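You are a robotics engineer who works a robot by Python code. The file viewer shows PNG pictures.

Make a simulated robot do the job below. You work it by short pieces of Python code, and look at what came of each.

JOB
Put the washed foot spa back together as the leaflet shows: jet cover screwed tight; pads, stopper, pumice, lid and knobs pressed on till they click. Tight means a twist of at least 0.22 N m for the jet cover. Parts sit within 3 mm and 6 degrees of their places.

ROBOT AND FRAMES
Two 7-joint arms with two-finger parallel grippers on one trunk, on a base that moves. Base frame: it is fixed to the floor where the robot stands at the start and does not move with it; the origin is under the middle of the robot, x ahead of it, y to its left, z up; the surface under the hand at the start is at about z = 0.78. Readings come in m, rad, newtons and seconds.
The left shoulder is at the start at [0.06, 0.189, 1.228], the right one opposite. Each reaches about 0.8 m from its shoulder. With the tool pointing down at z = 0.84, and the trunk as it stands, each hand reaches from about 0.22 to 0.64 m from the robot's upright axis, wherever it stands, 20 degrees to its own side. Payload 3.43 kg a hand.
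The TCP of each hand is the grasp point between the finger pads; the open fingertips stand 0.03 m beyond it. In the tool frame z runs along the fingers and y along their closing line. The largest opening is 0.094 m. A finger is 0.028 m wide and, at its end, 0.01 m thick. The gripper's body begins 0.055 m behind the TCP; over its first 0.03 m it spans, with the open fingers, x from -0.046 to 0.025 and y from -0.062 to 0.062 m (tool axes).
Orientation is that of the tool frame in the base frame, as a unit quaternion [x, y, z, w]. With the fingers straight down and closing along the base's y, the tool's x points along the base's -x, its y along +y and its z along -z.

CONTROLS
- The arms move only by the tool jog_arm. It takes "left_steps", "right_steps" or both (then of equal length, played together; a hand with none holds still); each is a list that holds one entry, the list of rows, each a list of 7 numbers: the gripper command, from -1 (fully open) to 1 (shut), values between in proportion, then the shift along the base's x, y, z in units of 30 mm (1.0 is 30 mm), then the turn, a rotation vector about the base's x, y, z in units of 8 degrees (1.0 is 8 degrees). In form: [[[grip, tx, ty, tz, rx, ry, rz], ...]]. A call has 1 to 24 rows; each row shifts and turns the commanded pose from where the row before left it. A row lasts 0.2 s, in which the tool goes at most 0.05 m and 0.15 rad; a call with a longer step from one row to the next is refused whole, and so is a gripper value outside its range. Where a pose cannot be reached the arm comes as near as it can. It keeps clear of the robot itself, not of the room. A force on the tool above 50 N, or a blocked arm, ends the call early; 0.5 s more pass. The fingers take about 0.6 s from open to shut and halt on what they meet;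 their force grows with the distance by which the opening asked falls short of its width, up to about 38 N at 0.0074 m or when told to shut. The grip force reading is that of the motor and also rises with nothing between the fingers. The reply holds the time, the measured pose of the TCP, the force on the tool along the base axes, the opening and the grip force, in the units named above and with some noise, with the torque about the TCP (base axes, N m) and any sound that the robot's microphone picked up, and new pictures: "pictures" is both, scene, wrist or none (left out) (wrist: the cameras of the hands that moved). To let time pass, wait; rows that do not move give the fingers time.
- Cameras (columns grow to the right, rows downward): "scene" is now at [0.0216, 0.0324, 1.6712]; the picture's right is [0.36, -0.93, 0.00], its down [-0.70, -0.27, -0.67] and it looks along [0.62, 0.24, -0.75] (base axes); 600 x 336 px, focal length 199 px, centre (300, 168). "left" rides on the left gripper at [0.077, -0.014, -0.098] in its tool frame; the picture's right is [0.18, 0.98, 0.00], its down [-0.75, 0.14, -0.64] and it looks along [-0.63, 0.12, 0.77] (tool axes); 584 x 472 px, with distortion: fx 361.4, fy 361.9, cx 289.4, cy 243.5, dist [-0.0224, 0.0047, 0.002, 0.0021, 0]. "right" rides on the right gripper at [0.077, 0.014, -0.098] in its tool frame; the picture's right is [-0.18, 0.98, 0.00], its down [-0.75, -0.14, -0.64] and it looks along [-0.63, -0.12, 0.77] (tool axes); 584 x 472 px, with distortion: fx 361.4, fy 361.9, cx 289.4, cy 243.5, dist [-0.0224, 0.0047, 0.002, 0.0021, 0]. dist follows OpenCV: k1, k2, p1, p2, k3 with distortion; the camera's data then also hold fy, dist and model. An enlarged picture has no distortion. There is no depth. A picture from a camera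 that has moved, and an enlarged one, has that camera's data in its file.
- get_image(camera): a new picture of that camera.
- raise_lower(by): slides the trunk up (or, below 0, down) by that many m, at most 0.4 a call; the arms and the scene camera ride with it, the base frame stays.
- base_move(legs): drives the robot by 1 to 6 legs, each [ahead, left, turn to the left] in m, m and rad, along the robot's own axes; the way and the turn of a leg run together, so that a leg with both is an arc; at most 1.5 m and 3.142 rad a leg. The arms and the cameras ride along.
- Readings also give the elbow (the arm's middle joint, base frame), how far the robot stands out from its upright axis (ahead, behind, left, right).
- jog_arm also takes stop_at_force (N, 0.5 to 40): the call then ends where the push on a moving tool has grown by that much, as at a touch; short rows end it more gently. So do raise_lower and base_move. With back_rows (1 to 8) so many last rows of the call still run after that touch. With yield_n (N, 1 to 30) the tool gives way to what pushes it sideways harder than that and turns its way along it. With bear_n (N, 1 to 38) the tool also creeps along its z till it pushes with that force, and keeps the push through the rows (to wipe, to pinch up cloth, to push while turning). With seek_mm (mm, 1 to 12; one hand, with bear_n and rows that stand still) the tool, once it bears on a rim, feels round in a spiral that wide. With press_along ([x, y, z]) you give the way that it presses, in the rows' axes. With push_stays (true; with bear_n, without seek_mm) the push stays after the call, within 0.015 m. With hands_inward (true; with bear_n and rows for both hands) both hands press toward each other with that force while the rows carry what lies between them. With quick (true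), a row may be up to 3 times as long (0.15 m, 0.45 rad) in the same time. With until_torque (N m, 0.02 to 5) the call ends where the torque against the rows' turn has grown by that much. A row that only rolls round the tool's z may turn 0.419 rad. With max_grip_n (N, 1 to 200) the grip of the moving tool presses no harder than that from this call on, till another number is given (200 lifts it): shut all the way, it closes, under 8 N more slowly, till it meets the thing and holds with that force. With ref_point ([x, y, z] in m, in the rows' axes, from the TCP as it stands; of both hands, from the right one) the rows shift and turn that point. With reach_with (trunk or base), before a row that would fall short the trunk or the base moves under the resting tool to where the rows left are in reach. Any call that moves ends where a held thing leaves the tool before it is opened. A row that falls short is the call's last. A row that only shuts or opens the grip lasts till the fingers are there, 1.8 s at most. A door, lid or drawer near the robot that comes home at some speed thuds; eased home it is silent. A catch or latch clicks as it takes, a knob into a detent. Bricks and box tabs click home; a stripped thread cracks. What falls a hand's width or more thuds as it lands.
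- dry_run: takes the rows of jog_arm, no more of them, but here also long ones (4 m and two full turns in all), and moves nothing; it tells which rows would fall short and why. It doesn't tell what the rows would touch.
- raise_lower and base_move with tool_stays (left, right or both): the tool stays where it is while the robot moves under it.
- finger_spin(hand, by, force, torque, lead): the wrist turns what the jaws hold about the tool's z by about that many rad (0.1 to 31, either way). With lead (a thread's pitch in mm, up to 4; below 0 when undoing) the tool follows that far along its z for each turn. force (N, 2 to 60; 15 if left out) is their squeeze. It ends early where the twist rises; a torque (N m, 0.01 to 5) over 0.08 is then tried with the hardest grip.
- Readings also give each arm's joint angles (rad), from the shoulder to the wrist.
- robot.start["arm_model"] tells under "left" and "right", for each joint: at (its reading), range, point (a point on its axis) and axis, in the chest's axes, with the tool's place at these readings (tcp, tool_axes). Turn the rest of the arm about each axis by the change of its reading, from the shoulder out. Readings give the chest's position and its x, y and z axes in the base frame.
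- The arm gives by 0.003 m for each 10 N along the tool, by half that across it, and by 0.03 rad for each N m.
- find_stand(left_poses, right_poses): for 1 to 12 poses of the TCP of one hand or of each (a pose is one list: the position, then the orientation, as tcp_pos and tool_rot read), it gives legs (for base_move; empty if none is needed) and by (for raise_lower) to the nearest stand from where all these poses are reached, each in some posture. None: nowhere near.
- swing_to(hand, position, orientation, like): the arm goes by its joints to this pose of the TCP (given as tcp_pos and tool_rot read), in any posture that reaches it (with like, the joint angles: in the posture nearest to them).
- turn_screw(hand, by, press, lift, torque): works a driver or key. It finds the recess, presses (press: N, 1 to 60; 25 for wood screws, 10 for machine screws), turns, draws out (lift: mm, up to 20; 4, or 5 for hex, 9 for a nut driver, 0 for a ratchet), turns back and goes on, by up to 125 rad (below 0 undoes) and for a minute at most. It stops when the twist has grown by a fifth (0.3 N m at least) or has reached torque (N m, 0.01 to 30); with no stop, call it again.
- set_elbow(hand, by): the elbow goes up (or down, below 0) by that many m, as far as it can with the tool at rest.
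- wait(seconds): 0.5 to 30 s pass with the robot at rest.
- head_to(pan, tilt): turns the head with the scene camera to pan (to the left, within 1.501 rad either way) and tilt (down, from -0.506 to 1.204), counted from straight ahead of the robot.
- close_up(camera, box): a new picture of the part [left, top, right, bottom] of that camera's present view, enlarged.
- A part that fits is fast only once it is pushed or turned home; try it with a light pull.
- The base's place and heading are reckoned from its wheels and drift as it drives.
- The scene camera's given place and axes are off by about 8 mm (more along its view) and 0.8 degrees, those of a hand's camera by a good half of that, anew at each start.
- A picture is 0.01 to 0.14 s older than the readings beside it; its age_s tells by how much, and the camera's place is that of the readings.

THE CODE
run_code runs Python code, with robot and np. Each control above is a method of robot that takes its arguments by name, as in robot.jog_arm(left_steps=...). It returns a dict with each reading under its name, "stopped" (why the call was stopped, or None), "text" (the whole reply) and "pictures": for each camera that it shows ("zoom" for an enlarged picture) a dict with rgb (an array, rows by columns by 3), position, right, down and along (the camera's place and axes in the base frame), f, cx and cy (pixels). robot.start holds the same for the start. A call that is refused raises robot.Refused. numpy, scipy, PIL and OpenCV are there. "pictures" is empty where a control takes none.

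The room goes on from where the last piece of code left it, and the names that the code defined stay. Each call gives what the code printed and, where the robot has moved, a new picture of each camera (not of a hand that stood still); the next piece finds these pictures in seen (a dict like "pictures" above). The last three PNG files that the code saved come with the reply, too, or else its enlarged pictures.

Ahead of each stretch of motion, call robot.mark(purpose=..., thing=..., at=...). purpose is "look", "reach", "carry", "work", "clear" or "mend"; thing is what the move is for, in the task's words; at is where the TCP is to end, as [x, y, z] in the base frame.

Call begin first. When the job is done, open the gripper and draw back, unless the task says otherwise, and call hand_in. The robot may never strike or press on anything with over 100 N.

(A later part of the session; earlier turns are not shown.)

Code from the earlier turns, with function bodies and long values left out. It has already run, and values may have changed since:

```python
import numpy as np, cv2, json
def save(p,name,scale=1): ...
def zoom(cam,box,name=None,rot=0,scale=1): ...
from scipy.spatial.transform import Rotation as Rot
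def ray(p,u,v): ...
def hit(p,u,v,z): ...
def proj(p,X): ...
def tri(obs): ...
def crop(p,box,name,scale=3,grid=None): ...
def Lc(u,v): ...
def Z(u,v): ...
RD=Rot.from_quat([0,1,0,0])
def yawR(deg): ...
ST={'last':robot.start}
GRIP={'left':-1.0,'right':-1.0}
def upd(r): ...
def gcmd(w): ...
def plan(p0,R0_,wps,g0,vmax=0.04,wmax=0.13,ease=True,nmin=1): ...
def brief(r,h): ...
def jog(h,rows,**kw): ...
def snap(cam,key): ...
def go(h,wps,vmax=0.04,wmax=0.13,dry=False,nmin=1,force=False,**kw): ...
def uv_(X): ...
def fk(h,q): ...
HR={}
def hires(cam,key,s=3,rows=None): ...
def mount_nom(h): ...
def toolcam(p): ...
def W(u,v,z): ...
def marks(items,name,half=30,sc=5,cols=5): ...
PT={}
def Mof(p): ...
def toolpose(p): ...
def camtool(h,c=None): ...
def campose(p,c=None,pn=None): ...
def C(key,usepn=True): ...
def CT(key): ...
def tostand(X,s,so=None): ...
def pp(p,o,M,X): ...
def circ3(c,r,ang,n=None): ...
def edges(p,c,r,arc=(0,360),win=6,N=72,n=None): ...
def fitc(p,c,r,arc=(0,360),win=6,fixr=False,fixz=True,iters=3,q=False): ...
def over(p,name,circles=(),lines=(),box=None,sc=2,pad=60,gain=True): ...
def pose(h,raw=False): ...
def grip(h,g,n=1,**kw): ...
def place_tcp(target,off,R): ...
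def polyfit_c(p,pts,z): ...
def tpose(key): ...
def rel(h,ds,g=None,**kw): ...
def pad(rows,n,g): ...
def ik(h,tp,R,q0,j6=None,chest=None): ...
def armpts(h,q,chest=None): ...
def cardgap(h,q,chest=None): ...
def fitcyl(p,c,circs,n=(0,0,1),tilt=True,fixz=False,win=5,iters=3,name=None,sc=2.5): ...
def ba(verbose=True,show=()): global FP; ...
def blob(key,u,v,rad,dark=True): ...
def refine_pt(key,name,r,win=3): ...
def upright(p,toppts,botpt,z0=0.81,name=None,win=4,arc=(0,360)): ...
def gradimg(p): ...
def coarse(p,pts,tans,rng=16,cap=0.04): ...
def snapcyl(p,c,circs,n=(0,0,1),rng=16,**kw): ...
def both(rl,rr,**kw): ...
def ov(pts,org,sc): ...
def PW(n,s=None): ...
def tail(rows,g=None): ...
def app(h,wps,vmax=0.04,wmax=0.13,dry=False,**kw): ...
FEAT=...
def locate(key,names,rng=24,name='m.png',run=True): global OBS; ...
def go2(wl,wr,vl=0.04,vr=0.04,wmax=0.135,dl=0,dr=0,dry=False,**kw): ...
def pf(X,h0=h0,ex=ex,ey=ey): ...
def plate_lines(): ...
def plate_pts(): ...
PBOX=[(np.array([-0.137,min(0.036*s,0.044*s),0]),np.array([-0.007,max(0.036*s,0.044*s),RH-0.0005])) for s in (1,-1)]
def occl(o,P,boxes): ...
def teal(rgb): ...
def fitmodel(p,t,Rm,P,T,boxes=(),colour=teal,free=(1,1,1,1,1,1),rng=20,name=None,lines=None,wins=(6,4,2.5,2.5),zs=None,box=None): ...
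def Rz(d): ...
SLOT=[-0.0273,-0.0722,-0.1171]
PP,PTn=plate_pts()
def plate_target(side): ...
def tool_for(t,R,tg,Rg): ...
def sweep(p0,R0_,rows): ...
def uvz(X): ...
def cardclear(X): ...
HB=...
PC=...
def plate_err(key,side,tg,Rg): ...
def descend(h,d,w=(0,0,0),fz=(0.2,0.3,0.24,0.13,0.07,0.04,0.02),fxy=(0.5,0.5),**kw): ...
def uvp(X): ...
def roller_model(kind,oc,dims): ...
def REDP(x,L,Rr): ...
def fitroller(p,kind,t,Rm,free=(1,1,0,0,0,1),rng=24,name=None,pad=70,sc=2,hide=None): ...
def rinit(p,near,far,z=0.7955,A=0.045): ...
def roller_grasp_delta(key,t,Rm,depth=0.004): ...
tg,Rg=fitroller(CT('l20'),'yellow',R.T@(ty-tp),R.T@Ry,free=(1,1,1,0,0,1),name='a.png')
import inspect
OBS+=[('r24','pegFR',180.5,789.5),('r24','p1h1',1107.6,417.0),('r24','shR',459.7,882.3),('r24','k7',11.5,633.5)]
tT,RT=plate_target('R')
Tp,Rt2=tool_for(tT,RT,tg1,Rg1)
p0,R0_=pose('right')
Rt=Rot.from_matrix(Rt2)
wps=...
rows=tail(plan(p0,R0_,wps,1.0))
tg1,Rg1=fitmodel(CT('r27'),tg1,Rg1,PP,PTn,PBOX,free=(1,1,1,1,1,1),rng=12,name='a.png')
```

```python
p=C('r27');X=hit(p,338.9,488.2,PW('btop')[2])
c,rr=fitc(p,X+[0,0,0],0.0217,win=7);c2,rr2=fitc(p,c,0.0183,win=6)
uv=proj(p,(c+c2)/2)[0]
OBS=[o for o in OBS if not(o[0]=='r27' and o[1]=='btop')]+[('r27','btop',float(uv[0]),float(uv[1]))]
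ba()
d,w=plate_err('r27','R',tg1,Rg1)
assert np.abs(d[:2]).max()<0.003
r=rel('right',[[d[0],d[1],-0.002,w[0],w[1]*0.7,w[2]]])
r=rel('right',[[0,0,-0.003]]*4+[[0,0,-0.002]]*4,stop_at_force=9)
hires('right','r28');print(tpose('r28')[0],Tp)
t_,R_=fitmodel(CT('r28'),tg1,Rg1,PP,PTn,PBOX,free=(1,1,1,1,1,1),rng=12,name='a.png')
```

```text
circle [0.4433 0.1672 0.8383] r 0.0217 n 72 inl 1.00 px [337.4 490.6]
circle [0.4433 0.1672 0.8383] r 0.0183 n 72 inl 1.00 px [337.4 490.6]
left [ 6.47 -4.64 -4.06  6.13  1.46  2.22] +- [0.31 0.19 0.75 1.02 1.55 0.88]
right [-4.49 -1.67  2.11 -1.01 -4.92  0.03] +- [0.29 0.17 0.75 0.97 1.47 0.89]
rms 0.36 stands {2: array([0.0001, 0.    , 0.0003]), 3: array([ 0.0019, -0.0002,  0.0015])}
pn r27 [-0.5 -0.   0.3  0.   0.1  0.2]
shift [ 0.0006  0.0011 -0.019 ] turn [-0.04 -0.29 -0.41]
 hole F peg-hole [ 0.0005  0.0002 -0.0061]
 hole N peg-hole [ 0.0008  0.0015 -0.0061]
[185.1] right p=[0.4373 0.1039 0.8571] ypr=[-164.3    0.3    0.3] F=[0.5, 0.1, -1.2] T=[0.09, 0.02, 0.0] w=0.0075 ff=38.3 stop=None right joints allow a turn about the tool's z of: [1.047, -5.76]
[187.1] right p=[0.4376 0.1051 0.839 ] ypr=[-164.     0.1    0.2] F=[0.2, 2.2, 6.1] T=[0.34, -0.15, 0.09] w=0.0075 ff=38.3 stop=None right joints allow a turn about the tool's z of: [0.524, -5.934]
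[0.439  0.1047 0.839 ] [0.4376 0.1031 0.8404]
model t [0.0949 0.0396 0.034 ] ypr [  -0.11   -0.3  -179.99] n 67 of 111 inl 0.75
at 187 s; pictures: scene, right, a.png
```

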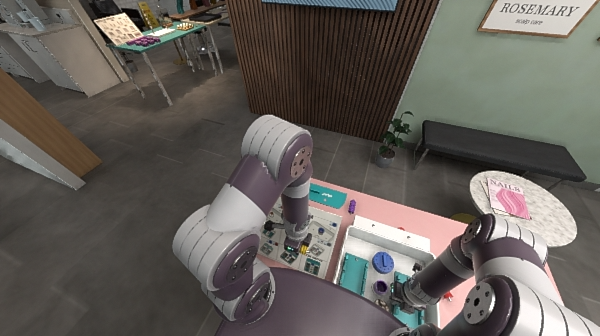

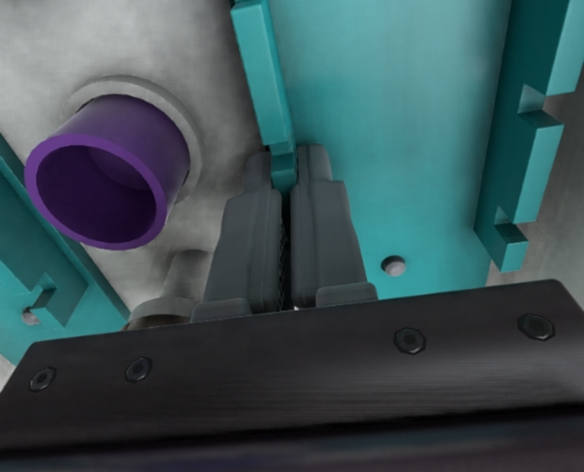

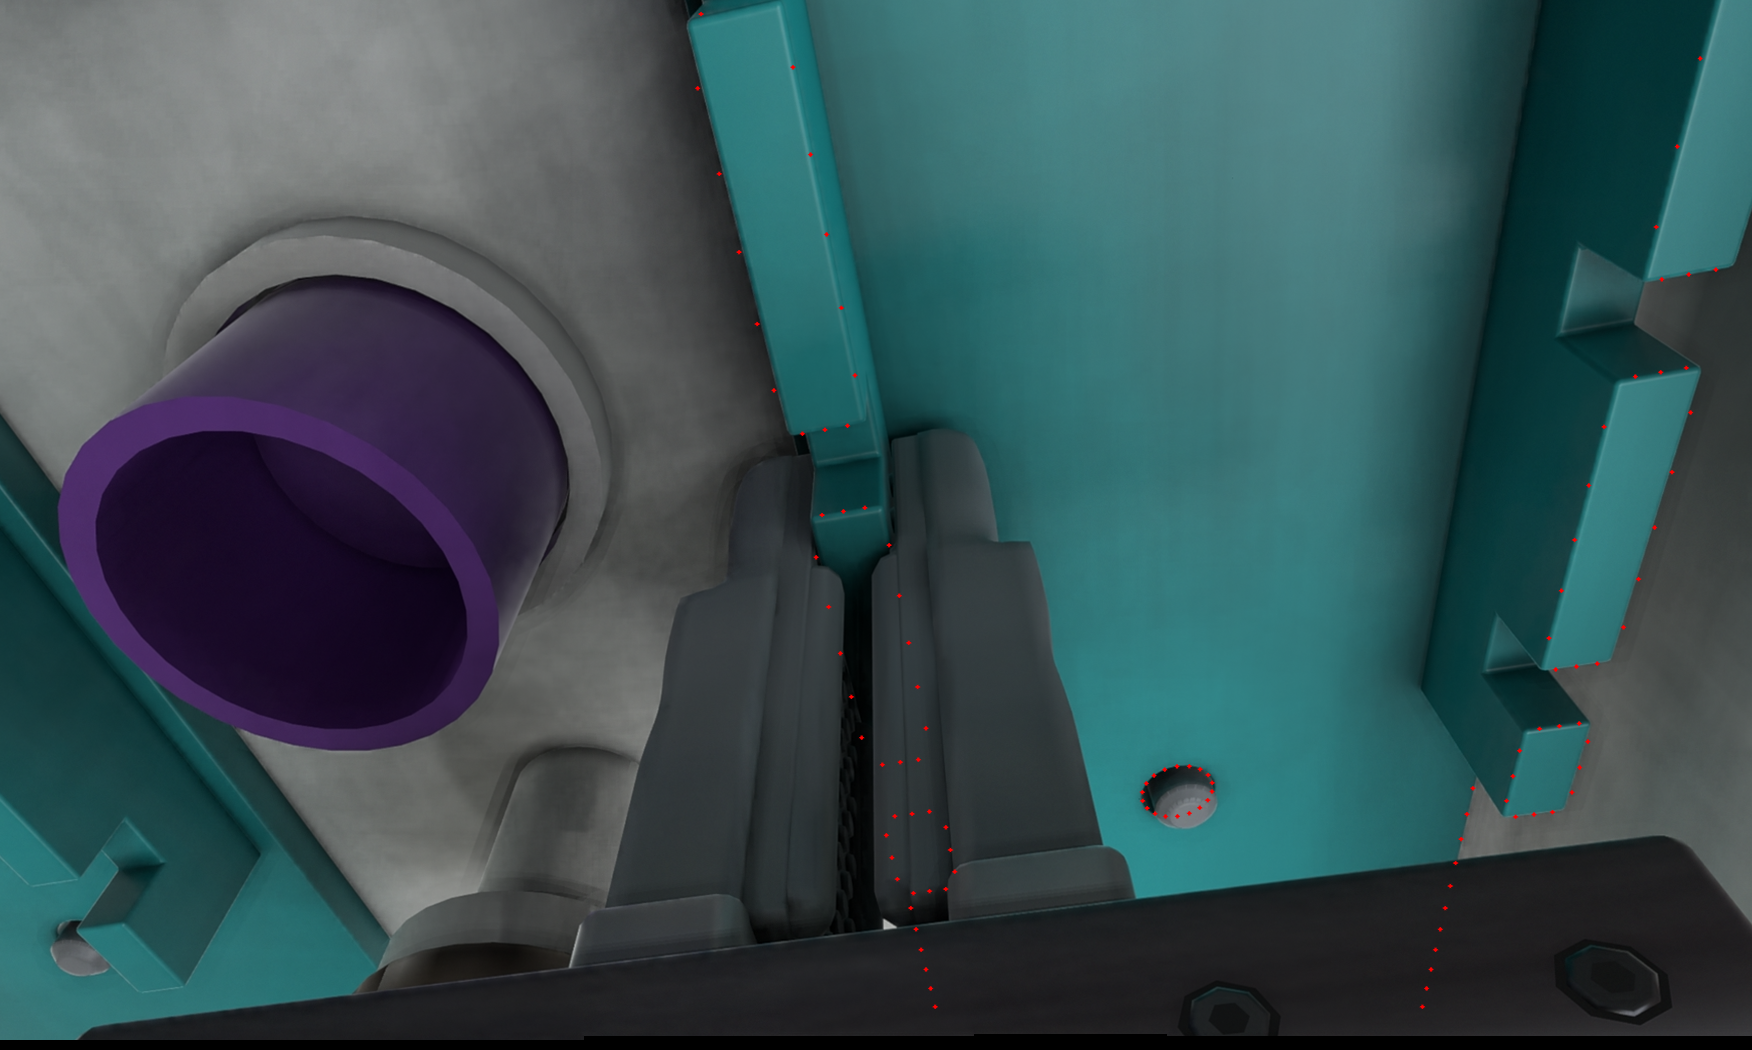

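```python
def roller_goal(tp_,Rp_,slot):
    return tp_+Rp_@np.array([SLOT[slot],0,0.022]),Rp_@np.array([0,1.,0])
def align(a,b):
    if a@b<0: b=-b
    v=np.cross(a,b);return Rot.from_rotvec(v/max(np.linalg.norm(v),1e-9)*np.arcsin(min(1,np.linalg.norm(v))))
def roller_err(key,tpl,Rpl,slot,tg,Rg):
    """plate given in the tool frame of that picture"""
    tp,R=tpose(key);c,a=roller_goal(tpl,Rpl,slot);w=align(Rg[:,0],a)
    d=R@(c-w.apply(tg));w=np.degrees(R@w.as_rotvec());print('shift',d,'(uv',uvp(d),') turn',np.round(w,2));return d,w
print(SLOT)
tyl,Ryl=tg.copy(),Rg.copy()
tL,RL=plate_target('L');cL,aL=roller_goal(tL,RL,1);print(cL,uvp(cL))
red1=np.array([(0.5286+0.607)/2,(-0.2125-0.172)/2,0.7965]);print(uvp(red1))
pl,Rl=pose('left');pr,Rr_=pose('right')
TL=cL+[0,0,0.0257+0.028]
wl=[(W(0.46,0.25,0.98),yawR(-73.9),None),(W(0.47,0.15,0.955),yawR(-73.9),None),(TL+[0,0,0.04],yawR(-73.9),None),(TL,yawR(-73.9),None)]
wr=[(pr+[0,0,0.05],Rr_,gcmd(0.02)),(W(0.452,-0.05,0.935),Rr_,gcmd(0.03)),(W(0.48,-0.24,0.935),yawR(-156),gcmd(0.055)),(red1+[0,0,0.10],yawR(-152.7),gcmd(0.055))]
rows=tail(plan(pl,Rl,wl,GRIP['left']))
print([round(cardclear(p_+R_.apply(HB)),3) for p_,R_ in sweep(pl,Rl,rows)])
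g0=GRIP['right'];GRIP['right']=gcmd(0.02)
ok=go2(wl,wr,dl=2,dry=True);GRIP['right']=g0
if ok:
    robot.mark(purpose='clear',thing='second foot plate',at=list(map(float,pr+[0,0,0.08])))
    grip('right',gcmd(0.02))
    robot.mark(purpose='carry',thing='yellow roller (left hand); the right hand reaches for a red roller',at=list(map(float,TL)))
    r=go2(wl,wr,dl=2)
    hires('left','l21');hires('right','r29');save(HR['r29'],'b.png');save(HR['l21'],'a.png')
```

```text
[-0.0273, -0.0722, -0.1171]
[0.4158 0.2627 0.8288] [0.4723 0.1371 0.8288]
[ 0.4922 -0.3422  0.7965]
[np.float64(0.058), np.float64(0.054), np.float64(0.05), np.float64(0.044), np.float64(0.039), np.float64(0.058), np.float64(0.051), np.float64(0.032), np.float64(0.028), np.float64(0.026), np.float64(0.024)]
14 every row is in reach
[188.1] right p=[0.4376 0.1053 0.8393] ypr=[-164.1    0.1    0.4] F=[0.6, 0.5, 0.0] T=[0.0, -0.01, -0.03] w=0.0196 ff=0.1 stop=None right joints allow a turn about the tool's z of: [0.524, -6.109]
[191.5] left p=[0.4153 0.2617 0.8835] ypr=[-74.2   0.3  -0. ] F=[1.3, -0.3, 0.2] T=[0.01, 0.0, -0.01] w=0.0301 ff=17.6 stop=None left joints allow a turn about the tool's z of: [2.269, -3.665] | right joints allow a turn about the tool's z of: [1.047, -4.887]
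[191.5] right p=[ 0.5668 -0.1938  0.8956] ypr=[-153.     0.3   -0.2] F=[0.6, -0.3, 0.4] T=[0.01, -0.02, -0.02] w=0.0547 ff=0.1 stop=None left joints allow a turn about the tool's z of: [2.269, -3.665] | right joints allow a turn about the tool's z of: [1.047, -4.887]
at 192 s; pictures: scene, right, left, b.png, a.png
```

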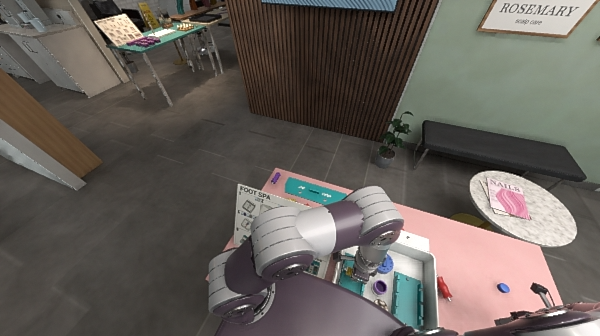

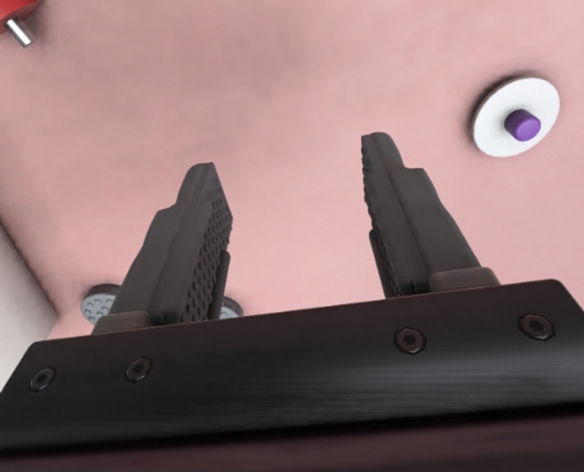

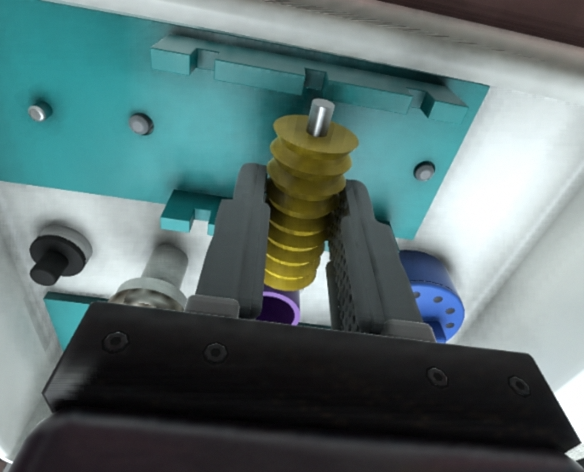

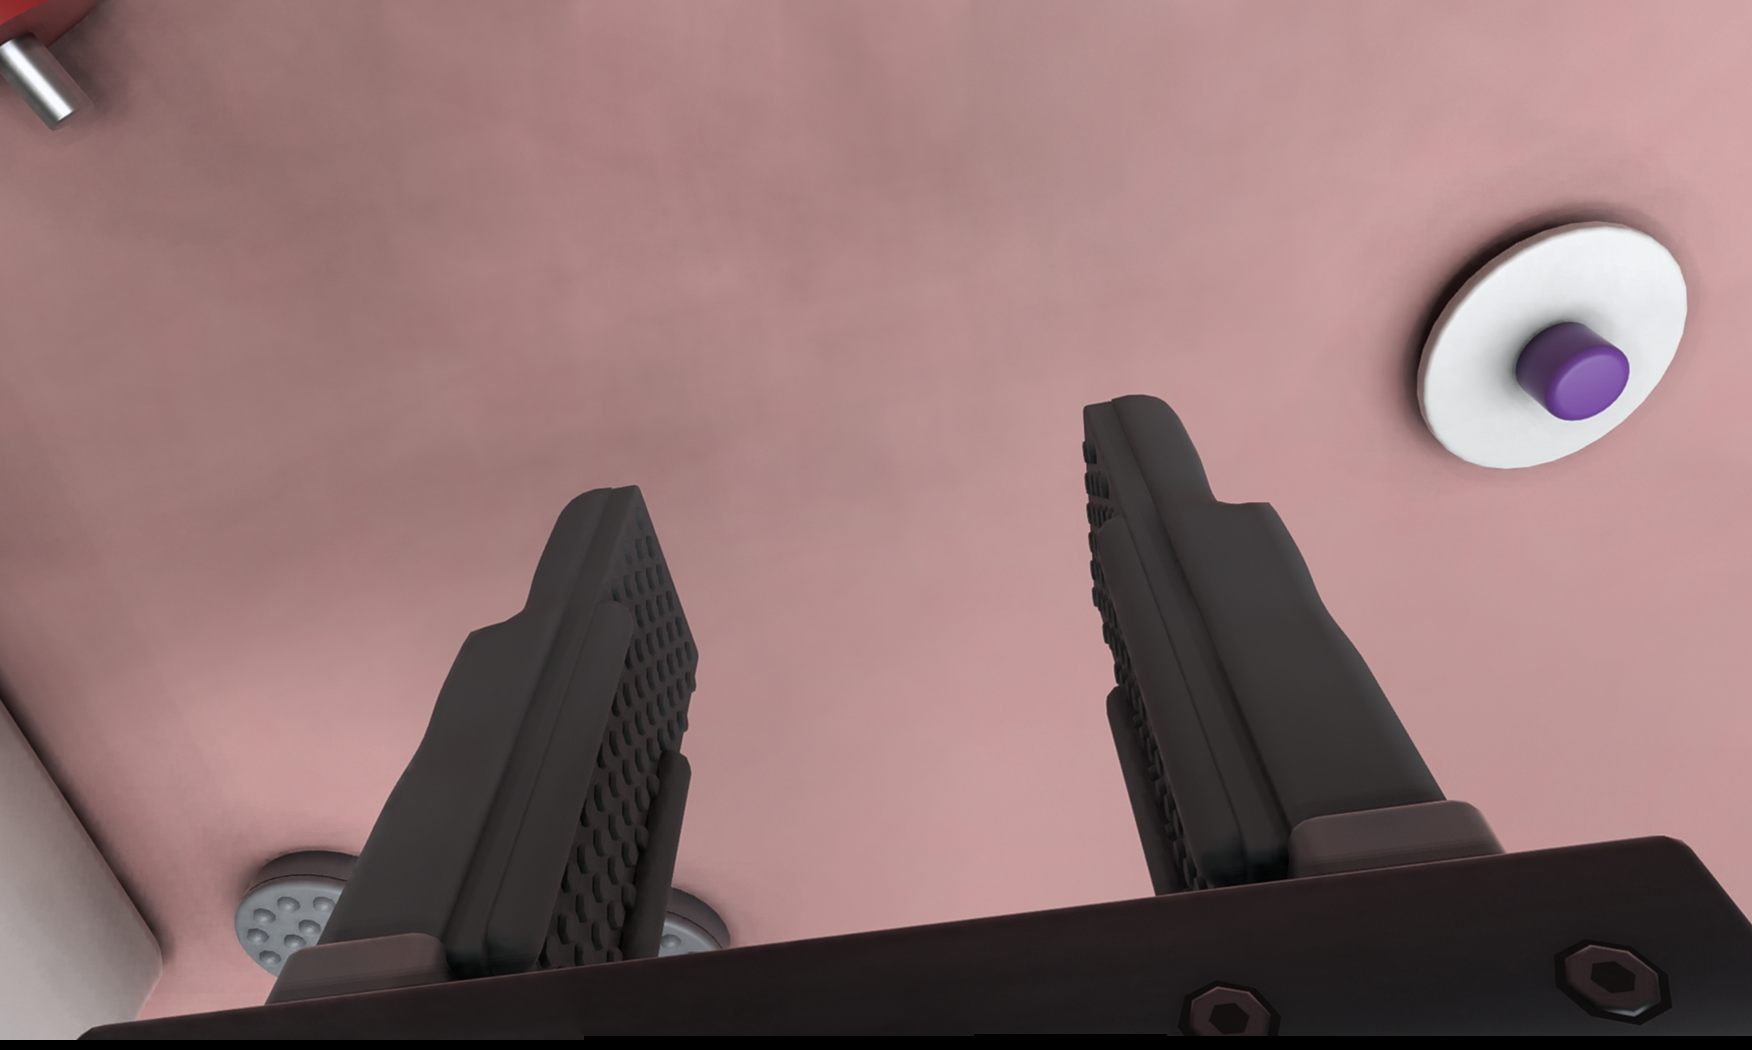

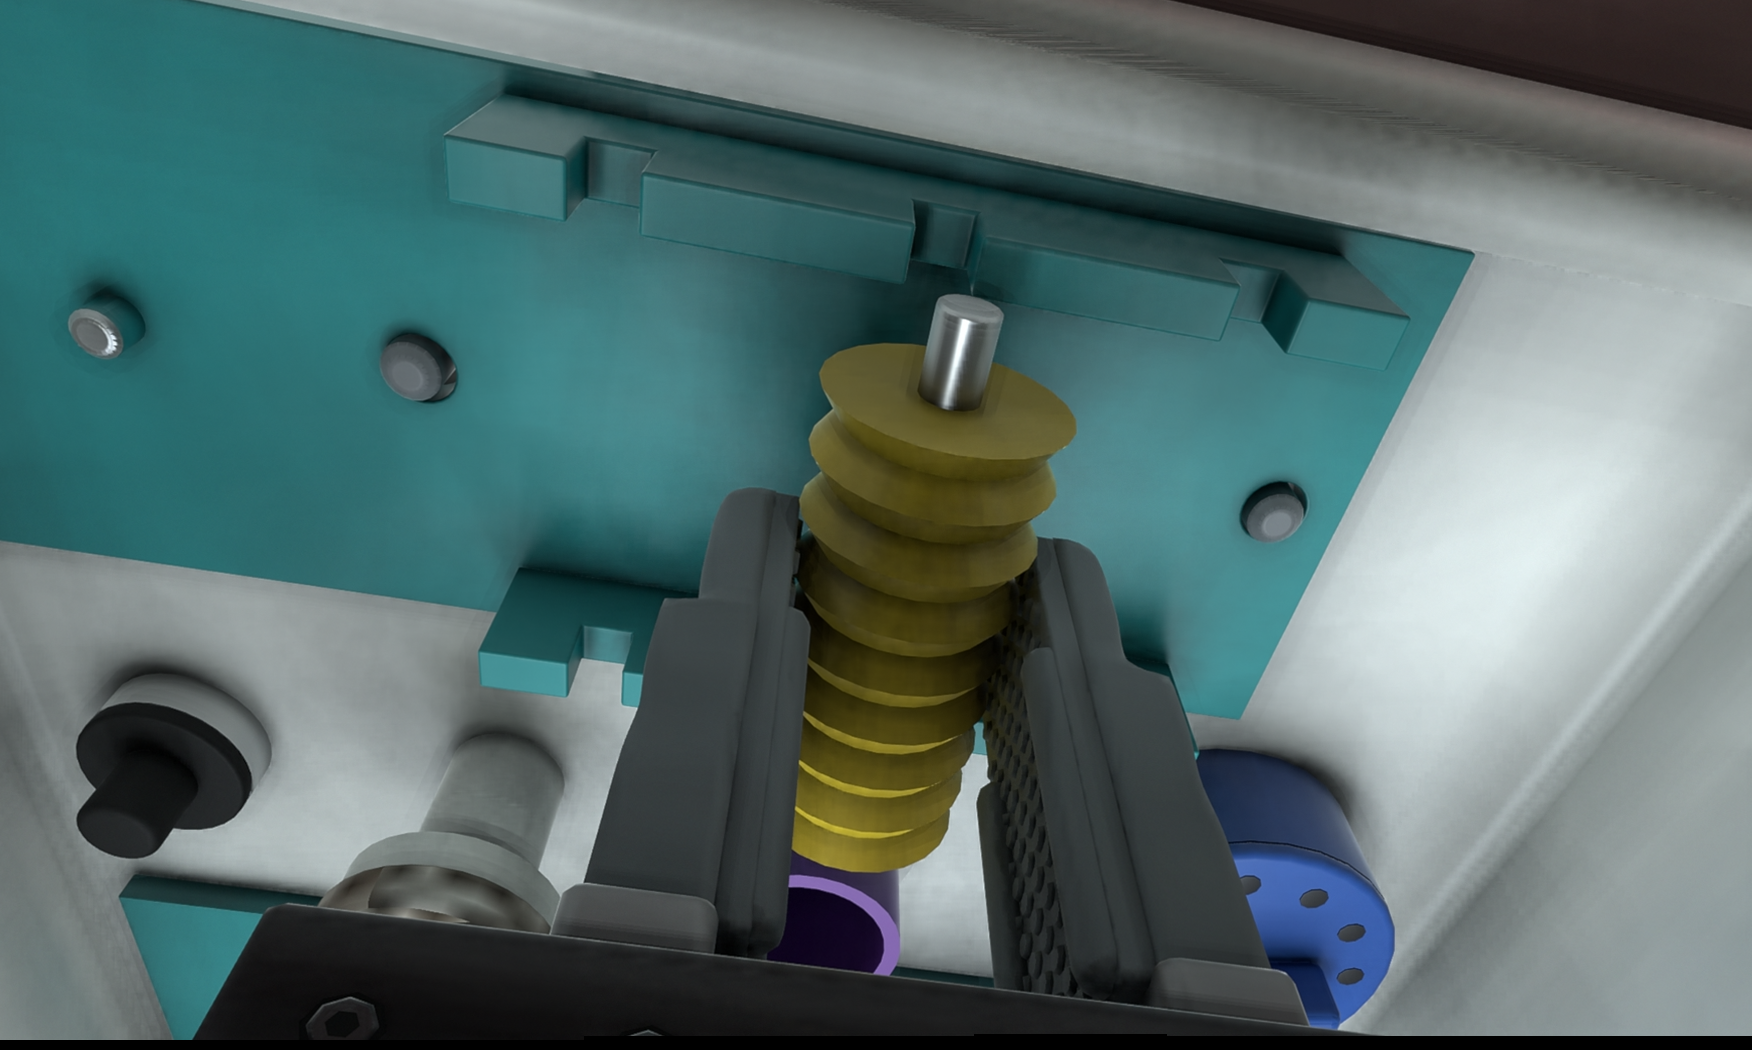

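```python
tp,R=tpose('l21');p=CT('l21')
tpl,Rpl=fitmodel(p,R.T@(tL-tp),R.T@RL,PP,PTn,PBOX,free=(1,1,1,1,1,1),rng=24,name='a.png')
tyl,Ryl=fitroller(p,'yellow',tyl,Ryl,free=(1,1,1,0,1,1),rng=16,name='b.png')
print('plate world',tp+R@tpl,tL,Rot.from_matrix(R@Rpl).as_euler('ZYX',degrees=True))
d,w=roller_err('l21',tpl,Rpl,1,tyl,Ryl)
```

```text
model t [0.002  0.0711 0.0772] ypr [ 89.5   -0.22 179.87] n 149 of 211 inl 0.80
model t [-0.0014 -0.      0.0254] ypr [  0.04  -0.16 179.85] n 192 of 199 inl 0.84
model t [-0.0014 -0.      0.0254] ypr [  0.03  -0.17 179.85] n 189 of 199 inl 0.86
plate world [0.4829 0.2827 0.8073] [0.485  0.2832 0.8068] [16.3686  0.1344  0.1258]
shift [-0.0018  0.0026 -0.0295] (uv [-0.001   0.003  -0.0295] ) turn [0.03 0.01 0.52]
at 192 s; pictures: a.png, b.png
```

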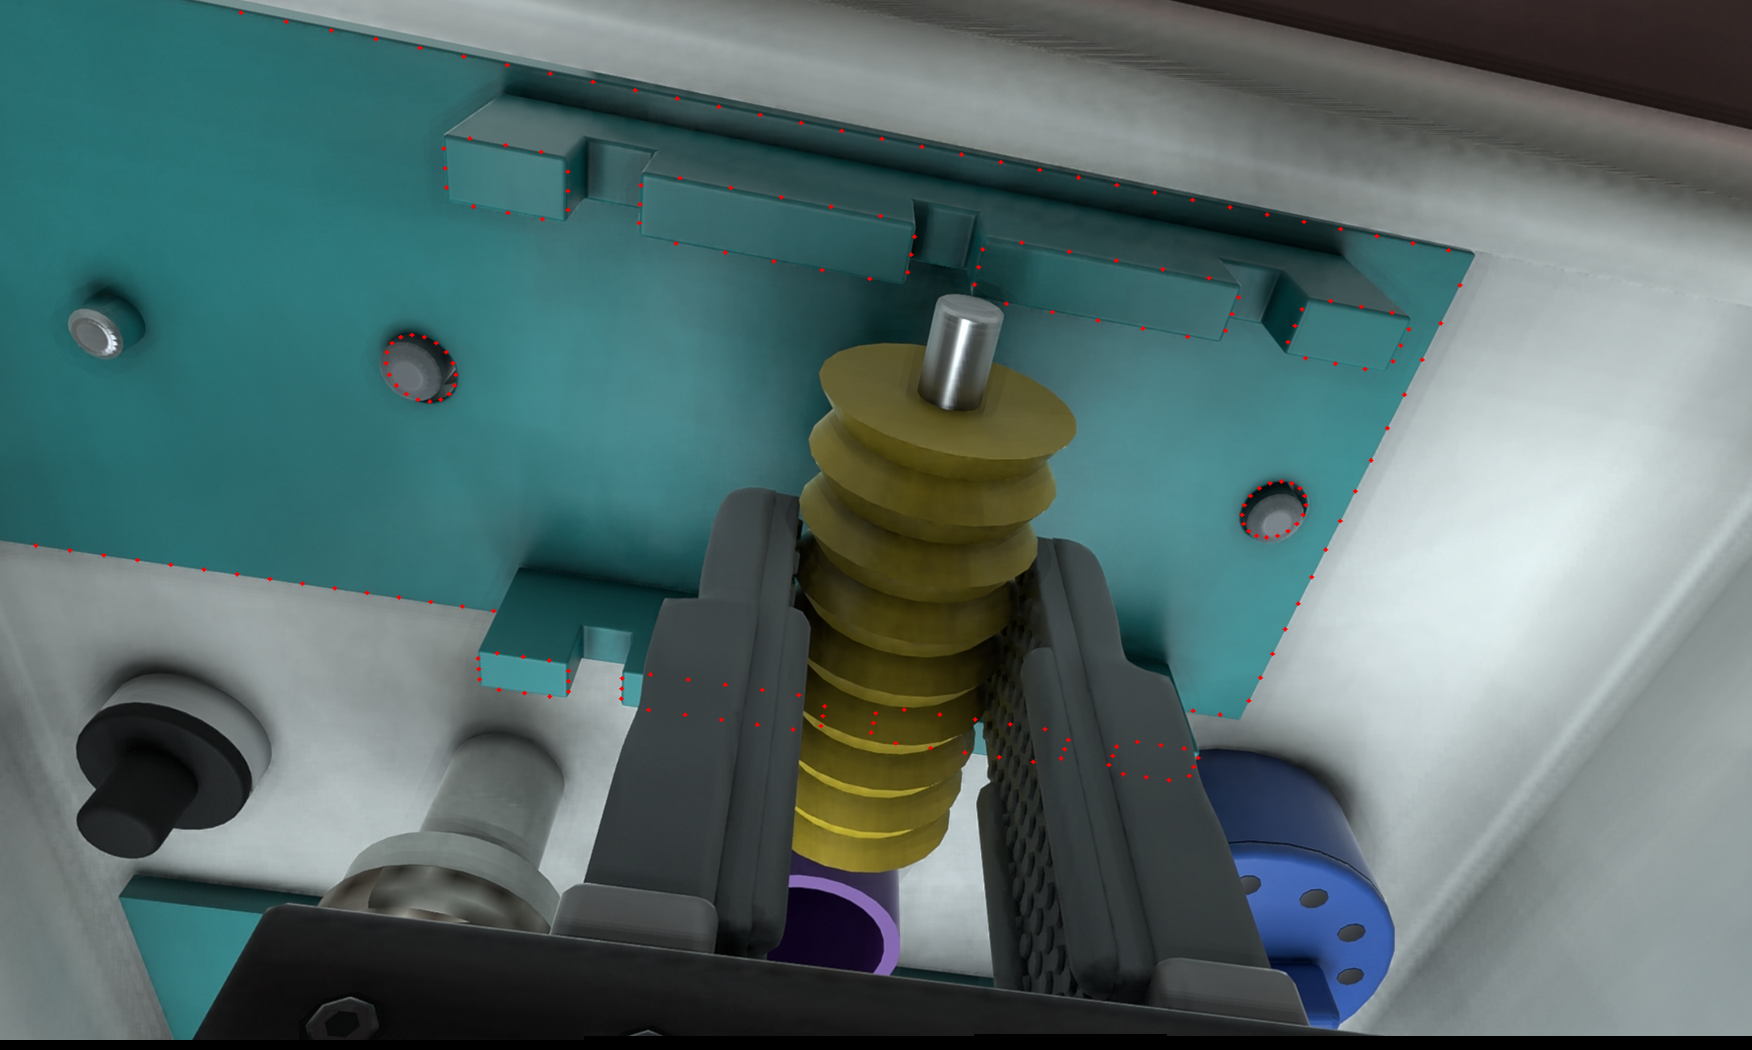

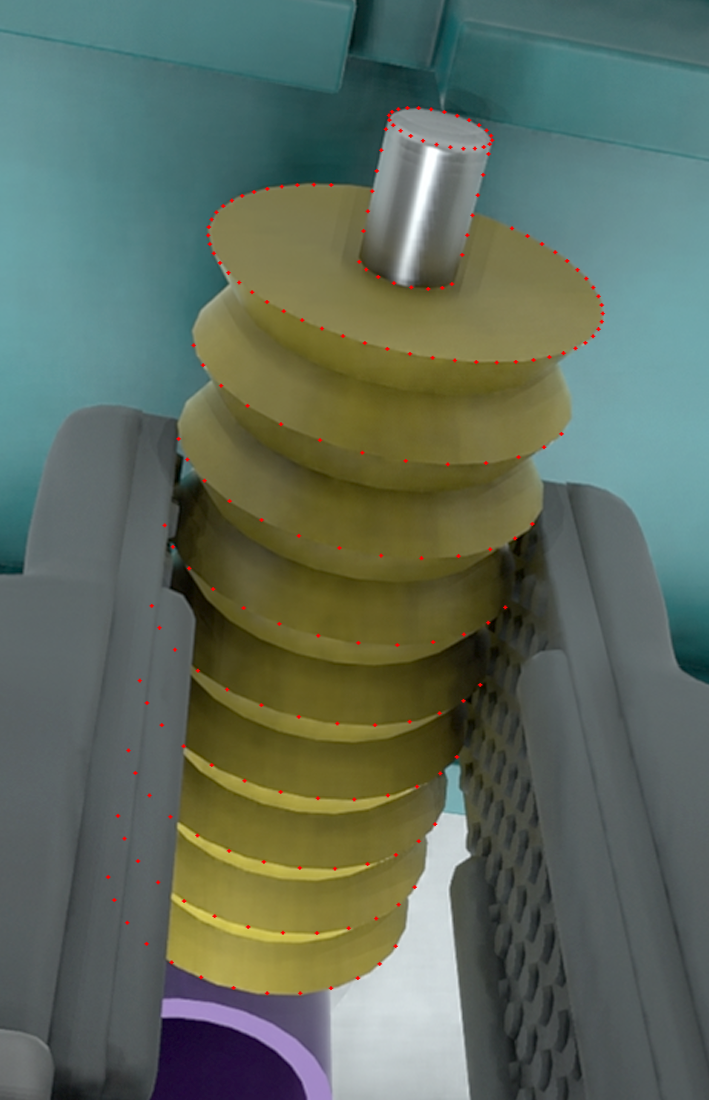

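```python
pl,Rl=pose('left');print('card gap at seat',cardclear(pl+d+Rl.apply(HB)), uvz(pl+d+Rl.apply(HB)).max(0))
def roller_look(h,key,kind,slot,tgr,Rgr,tW,RW_,names=('a.png',None),fitr=True):
    hires(h,key);tp,R=tpose(key);p=CT(key)
    tpl,Rpl=fitmodel(p,R.T@(tW-tp),R.T@RW_,PP,PTn,PBOX,free=(1,1,1,1,1,1),rng=24,name=names[0])
    if fitr: tgr,Rgr=fitroller(p,kind,tgr,Rgr,free=(1,1,1,0,1,1),rng=12,name=names[1])
    print('plate world',tp+R@tpl,np.round(Rot.from_matrix(R@Rpl).as_euler('ZYX',degrees=True),2))
    d,w=roller_err(key,tpl,Rpl,slot,tgr,Rgr);return d,w,tgr,Rgr,tp+R@tpl,R@Rpl
tLw,RLw=tp+R@tpl,R@Rpl
r=rel('left',[[d[0]*0.7,d[1]*0.7,-0.002,0,0,w[2]*0.7],[d[0]*0.3,d[1]*0.3,-0.003,0,0,w[2]*0.3],[0,0,-0.005],[0,0,-0.004],[0,0,-0.002],[0,0,-0.001]],stop_at_force=6)
d,w,tyl,Ryl,tLw,RLw=roller_look('left','l22','yellow',1,tyl,Ryl,tLw,RLw)
```

```text
card gap at seat 0.011588310124205203 [0.5353 0.2453 0.9884]
[193.8] left p=[0.4151 0.2655 0.8648] ypr=[-73.7  -0.1   0.1] F=[0.4, 0.1, 0.9] T=[-0.02, -0.01, 0.01] w=0.0301 ff=18.4 stop=None left joints allow a turn about the tool's z of: [2.269, -3.665]
model t [-0.0014  0.0713  0.0599] ypr [ 90.03  -0.13 179.89] n 127 of 213 inl 0.83
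model t [-0.0014  0.      0.0254] ypr [ -0.01  -0.21 179.85] n 187 of 199 inl 0.84
model t [-0.0014  0.      0.0254] ypr [ -0.    -0.22 179.85] n 187 of 199 inl 0.87
plate world [0.4848 0.2824 0.8064] [16.34  0.04 -0.22]
shift [-0.0008 -0.0002 -0.0123] (uv [-0.0008  0.0001 -0.0123] ) turn [ 0.1   0.03 -0.03]
at 194 s; pictures: scene, left, a.png
```

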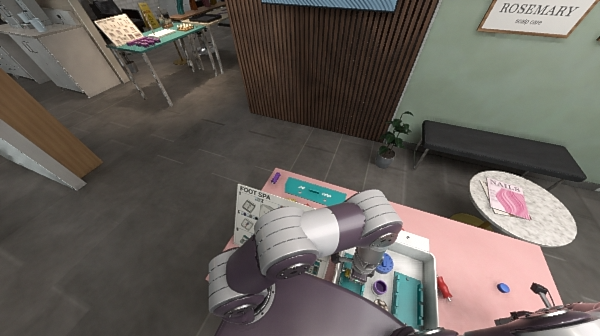

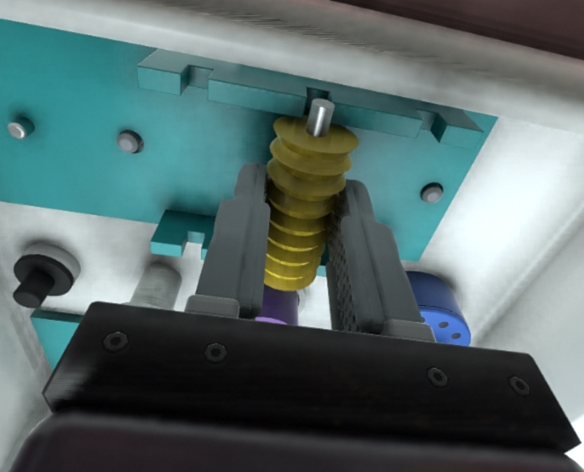

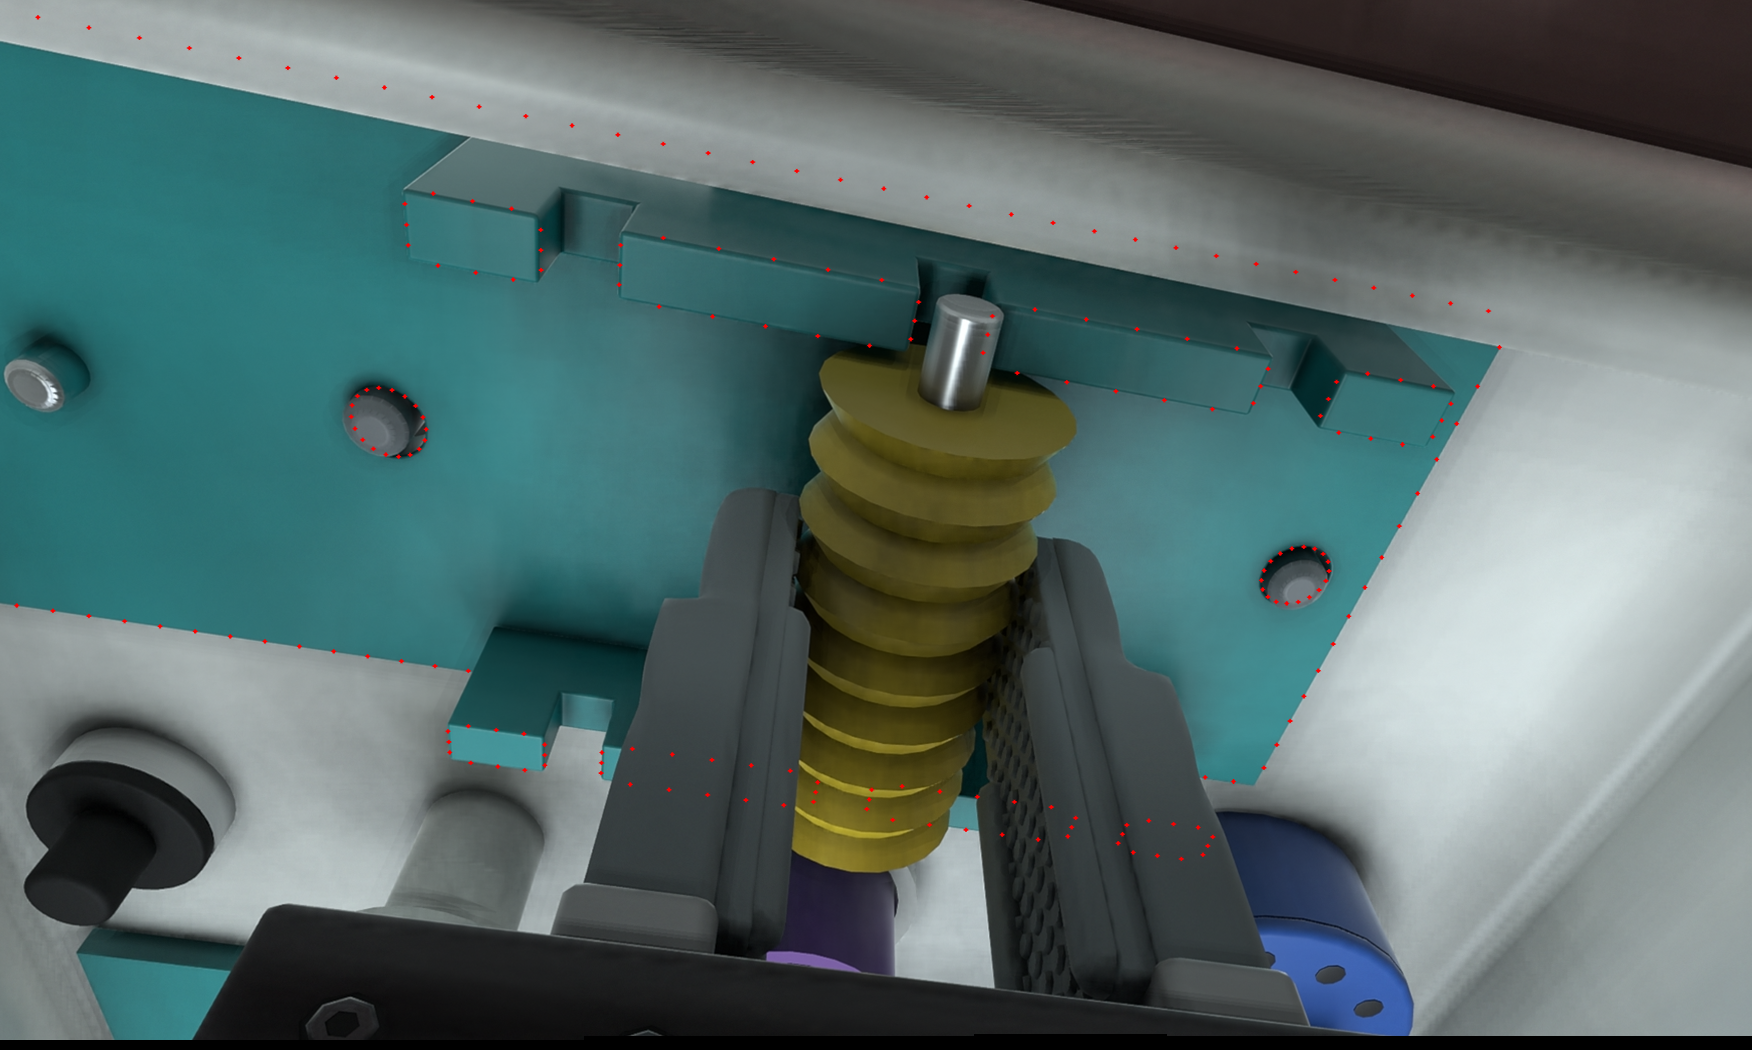

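```python
r=rel('left',[[d[0],d[1],-0.0008],[0,0,-0.002],[0,0,-0.003],[0,0,-0.003],[0,0,-0.002],[0,0,-0.002]],stop_at_force=5)
d,w,tyl,Ryl,tLw,RLw=roller_look('left','l23','yellow',1,tyl,Ryl,tLw,RLw)
```

```text
[195.3] left p=[0.4133 0.2649 0.8527] ypr=[-73.7  -0.1   0.1] F=[-1.0, 0.1, -0.5] T=[0.0, 0.0, 0.03] w=0.0301 ff=18.1 stop=None left joints allow a turn about the tool's z of: [2.269, -3.665]
model t [-0.0023  0.0729  0.0473] ypr [  90.11   -0.36 -179.93] n 129 of 211 inl 0.88
model t [-0.0021  0.0003  0.0262] ypr [ -0.07  -0.77 179.85] n 179 of 199 inl 0.74
model t [-0.0021  0.0002  0.0261] ypr [ -0.08  -0.73 179.85] n 175 of 199 inl 0.81
plate world [0.4839 0.2835 0.806 ] [16.32  0.34  0.  ]
shift [ 0.0007 -0.0003  0.0014] (uv [ 0.0006 -0.0005  0.0014] ) turn [ 0.77  0.23 -0.19]
at 195 s; pictures: scene, left, a.png
```

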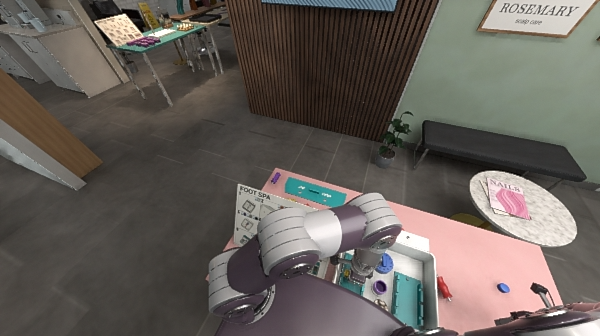

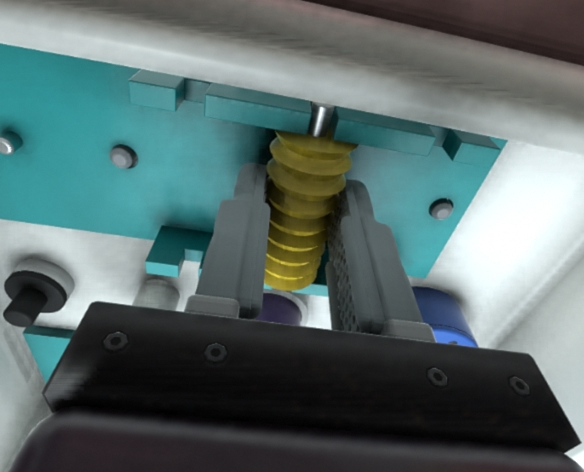

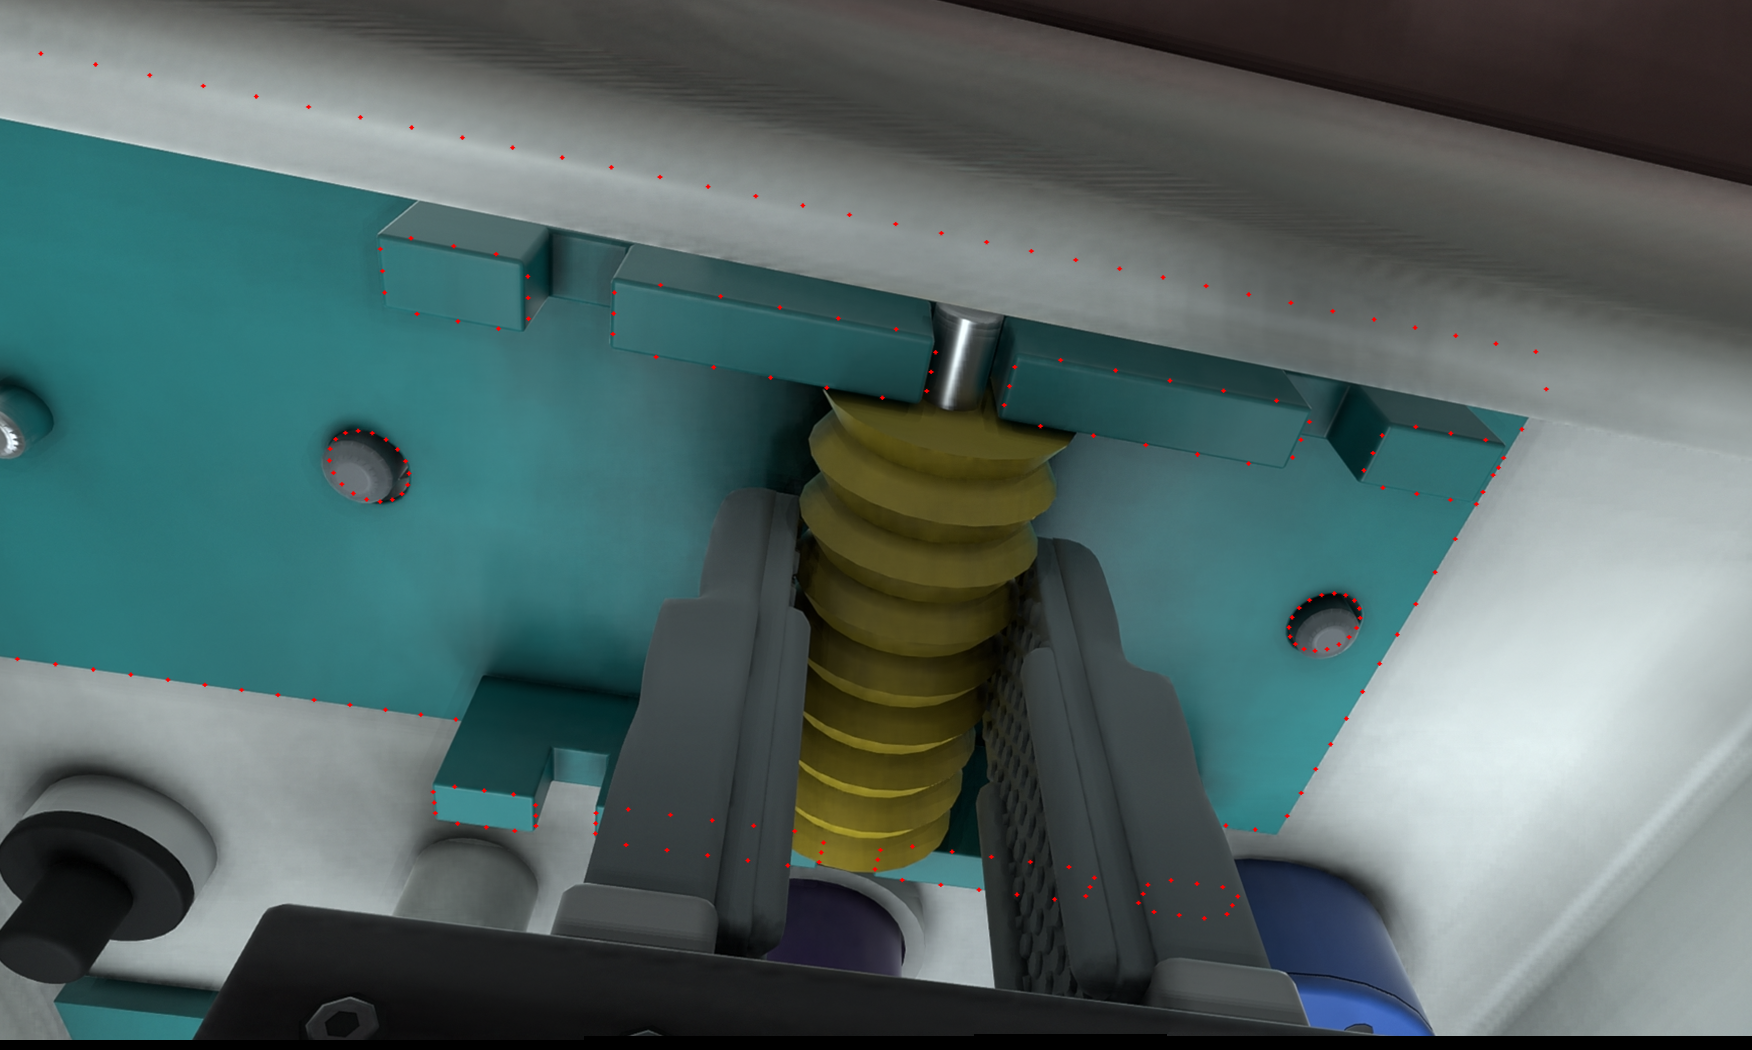

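```python
def hitplane(p,u,v,t,Rm,ax,val):
    o,dd=ray(p,u,v);o=Rm.T@(o-t);dd=Rm.T@dd;return o+dd*(val-o[ax])/dd[ax]
tp,R=tpose('l21');p=CT('l21')
for uv,y in (((586,199),0.036),((589,138),0.044),((913,258),0.036),((929,203),0.044),((584,657),-0.044),((585,626),-0.036)): print(np.round(hitplane(p,*uv,tpl,Rpl,1,y),4))
p=CT('r29')
for uv in ((85,1032),(1668,838),(1700,860)): print('body',hit(p,*uv,-0.055))
print(PT['yax'],uvp(PT['yax']),PT['rax'],uvp(PT['rax']))
print([o for o in OBS if o[1] in('yax','rax')])
print(np.round(HB.min(0),3),np.round(HB.max(0),3),len(HB))
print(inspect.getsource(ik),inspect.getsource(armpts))
print(ST['last']['left_joint angles'],ST['last']['right_joint angles'],ST['last']['chest position'])
s=hires('scene','s31');crop(s,(600,450,1750,1008),'a.png',scale=1)
```

```text
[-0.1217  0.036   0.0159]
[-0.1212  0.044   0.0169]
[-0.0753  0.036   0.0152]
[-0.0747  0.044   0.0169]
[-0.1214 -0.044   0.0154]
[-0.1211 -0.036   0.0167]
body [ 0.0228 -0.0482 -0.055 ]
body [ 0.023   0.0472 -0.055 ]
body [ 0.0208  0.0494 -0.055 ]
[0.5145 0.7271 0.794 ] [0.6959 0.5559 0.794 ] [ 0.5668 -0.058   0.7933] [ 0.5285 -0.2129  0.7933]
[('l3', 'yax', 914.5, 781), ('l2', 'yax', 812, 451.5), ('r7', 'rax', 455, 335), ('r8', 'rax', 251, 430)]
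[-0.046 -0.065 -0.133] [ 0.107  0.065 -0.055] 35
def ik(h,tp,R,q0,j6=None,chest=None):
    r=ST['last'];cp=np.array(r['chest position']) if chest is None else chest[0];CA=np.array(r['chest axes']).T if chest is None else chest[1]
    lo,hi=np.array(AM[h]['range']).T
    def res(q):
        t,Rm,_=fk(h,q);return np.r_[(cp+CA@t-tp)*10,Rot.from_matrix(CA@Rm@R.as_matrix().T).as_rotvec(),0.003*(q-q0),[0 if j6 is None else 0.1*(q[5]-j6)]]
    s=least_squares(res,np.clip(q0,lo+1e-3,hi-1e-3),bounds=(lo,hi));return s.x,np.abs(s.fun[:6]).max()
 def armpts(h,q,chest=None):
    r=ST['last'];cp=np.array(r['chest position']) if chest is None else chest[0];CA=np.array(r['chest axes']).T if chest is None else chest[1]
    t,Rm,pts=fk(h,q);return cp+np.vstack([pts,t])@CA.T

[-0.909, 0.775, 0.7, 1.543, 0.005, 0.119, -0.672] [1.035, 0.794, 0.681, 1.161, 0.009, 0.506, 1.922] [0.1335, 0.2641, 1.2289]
at 195 s; pictures: a.png
```

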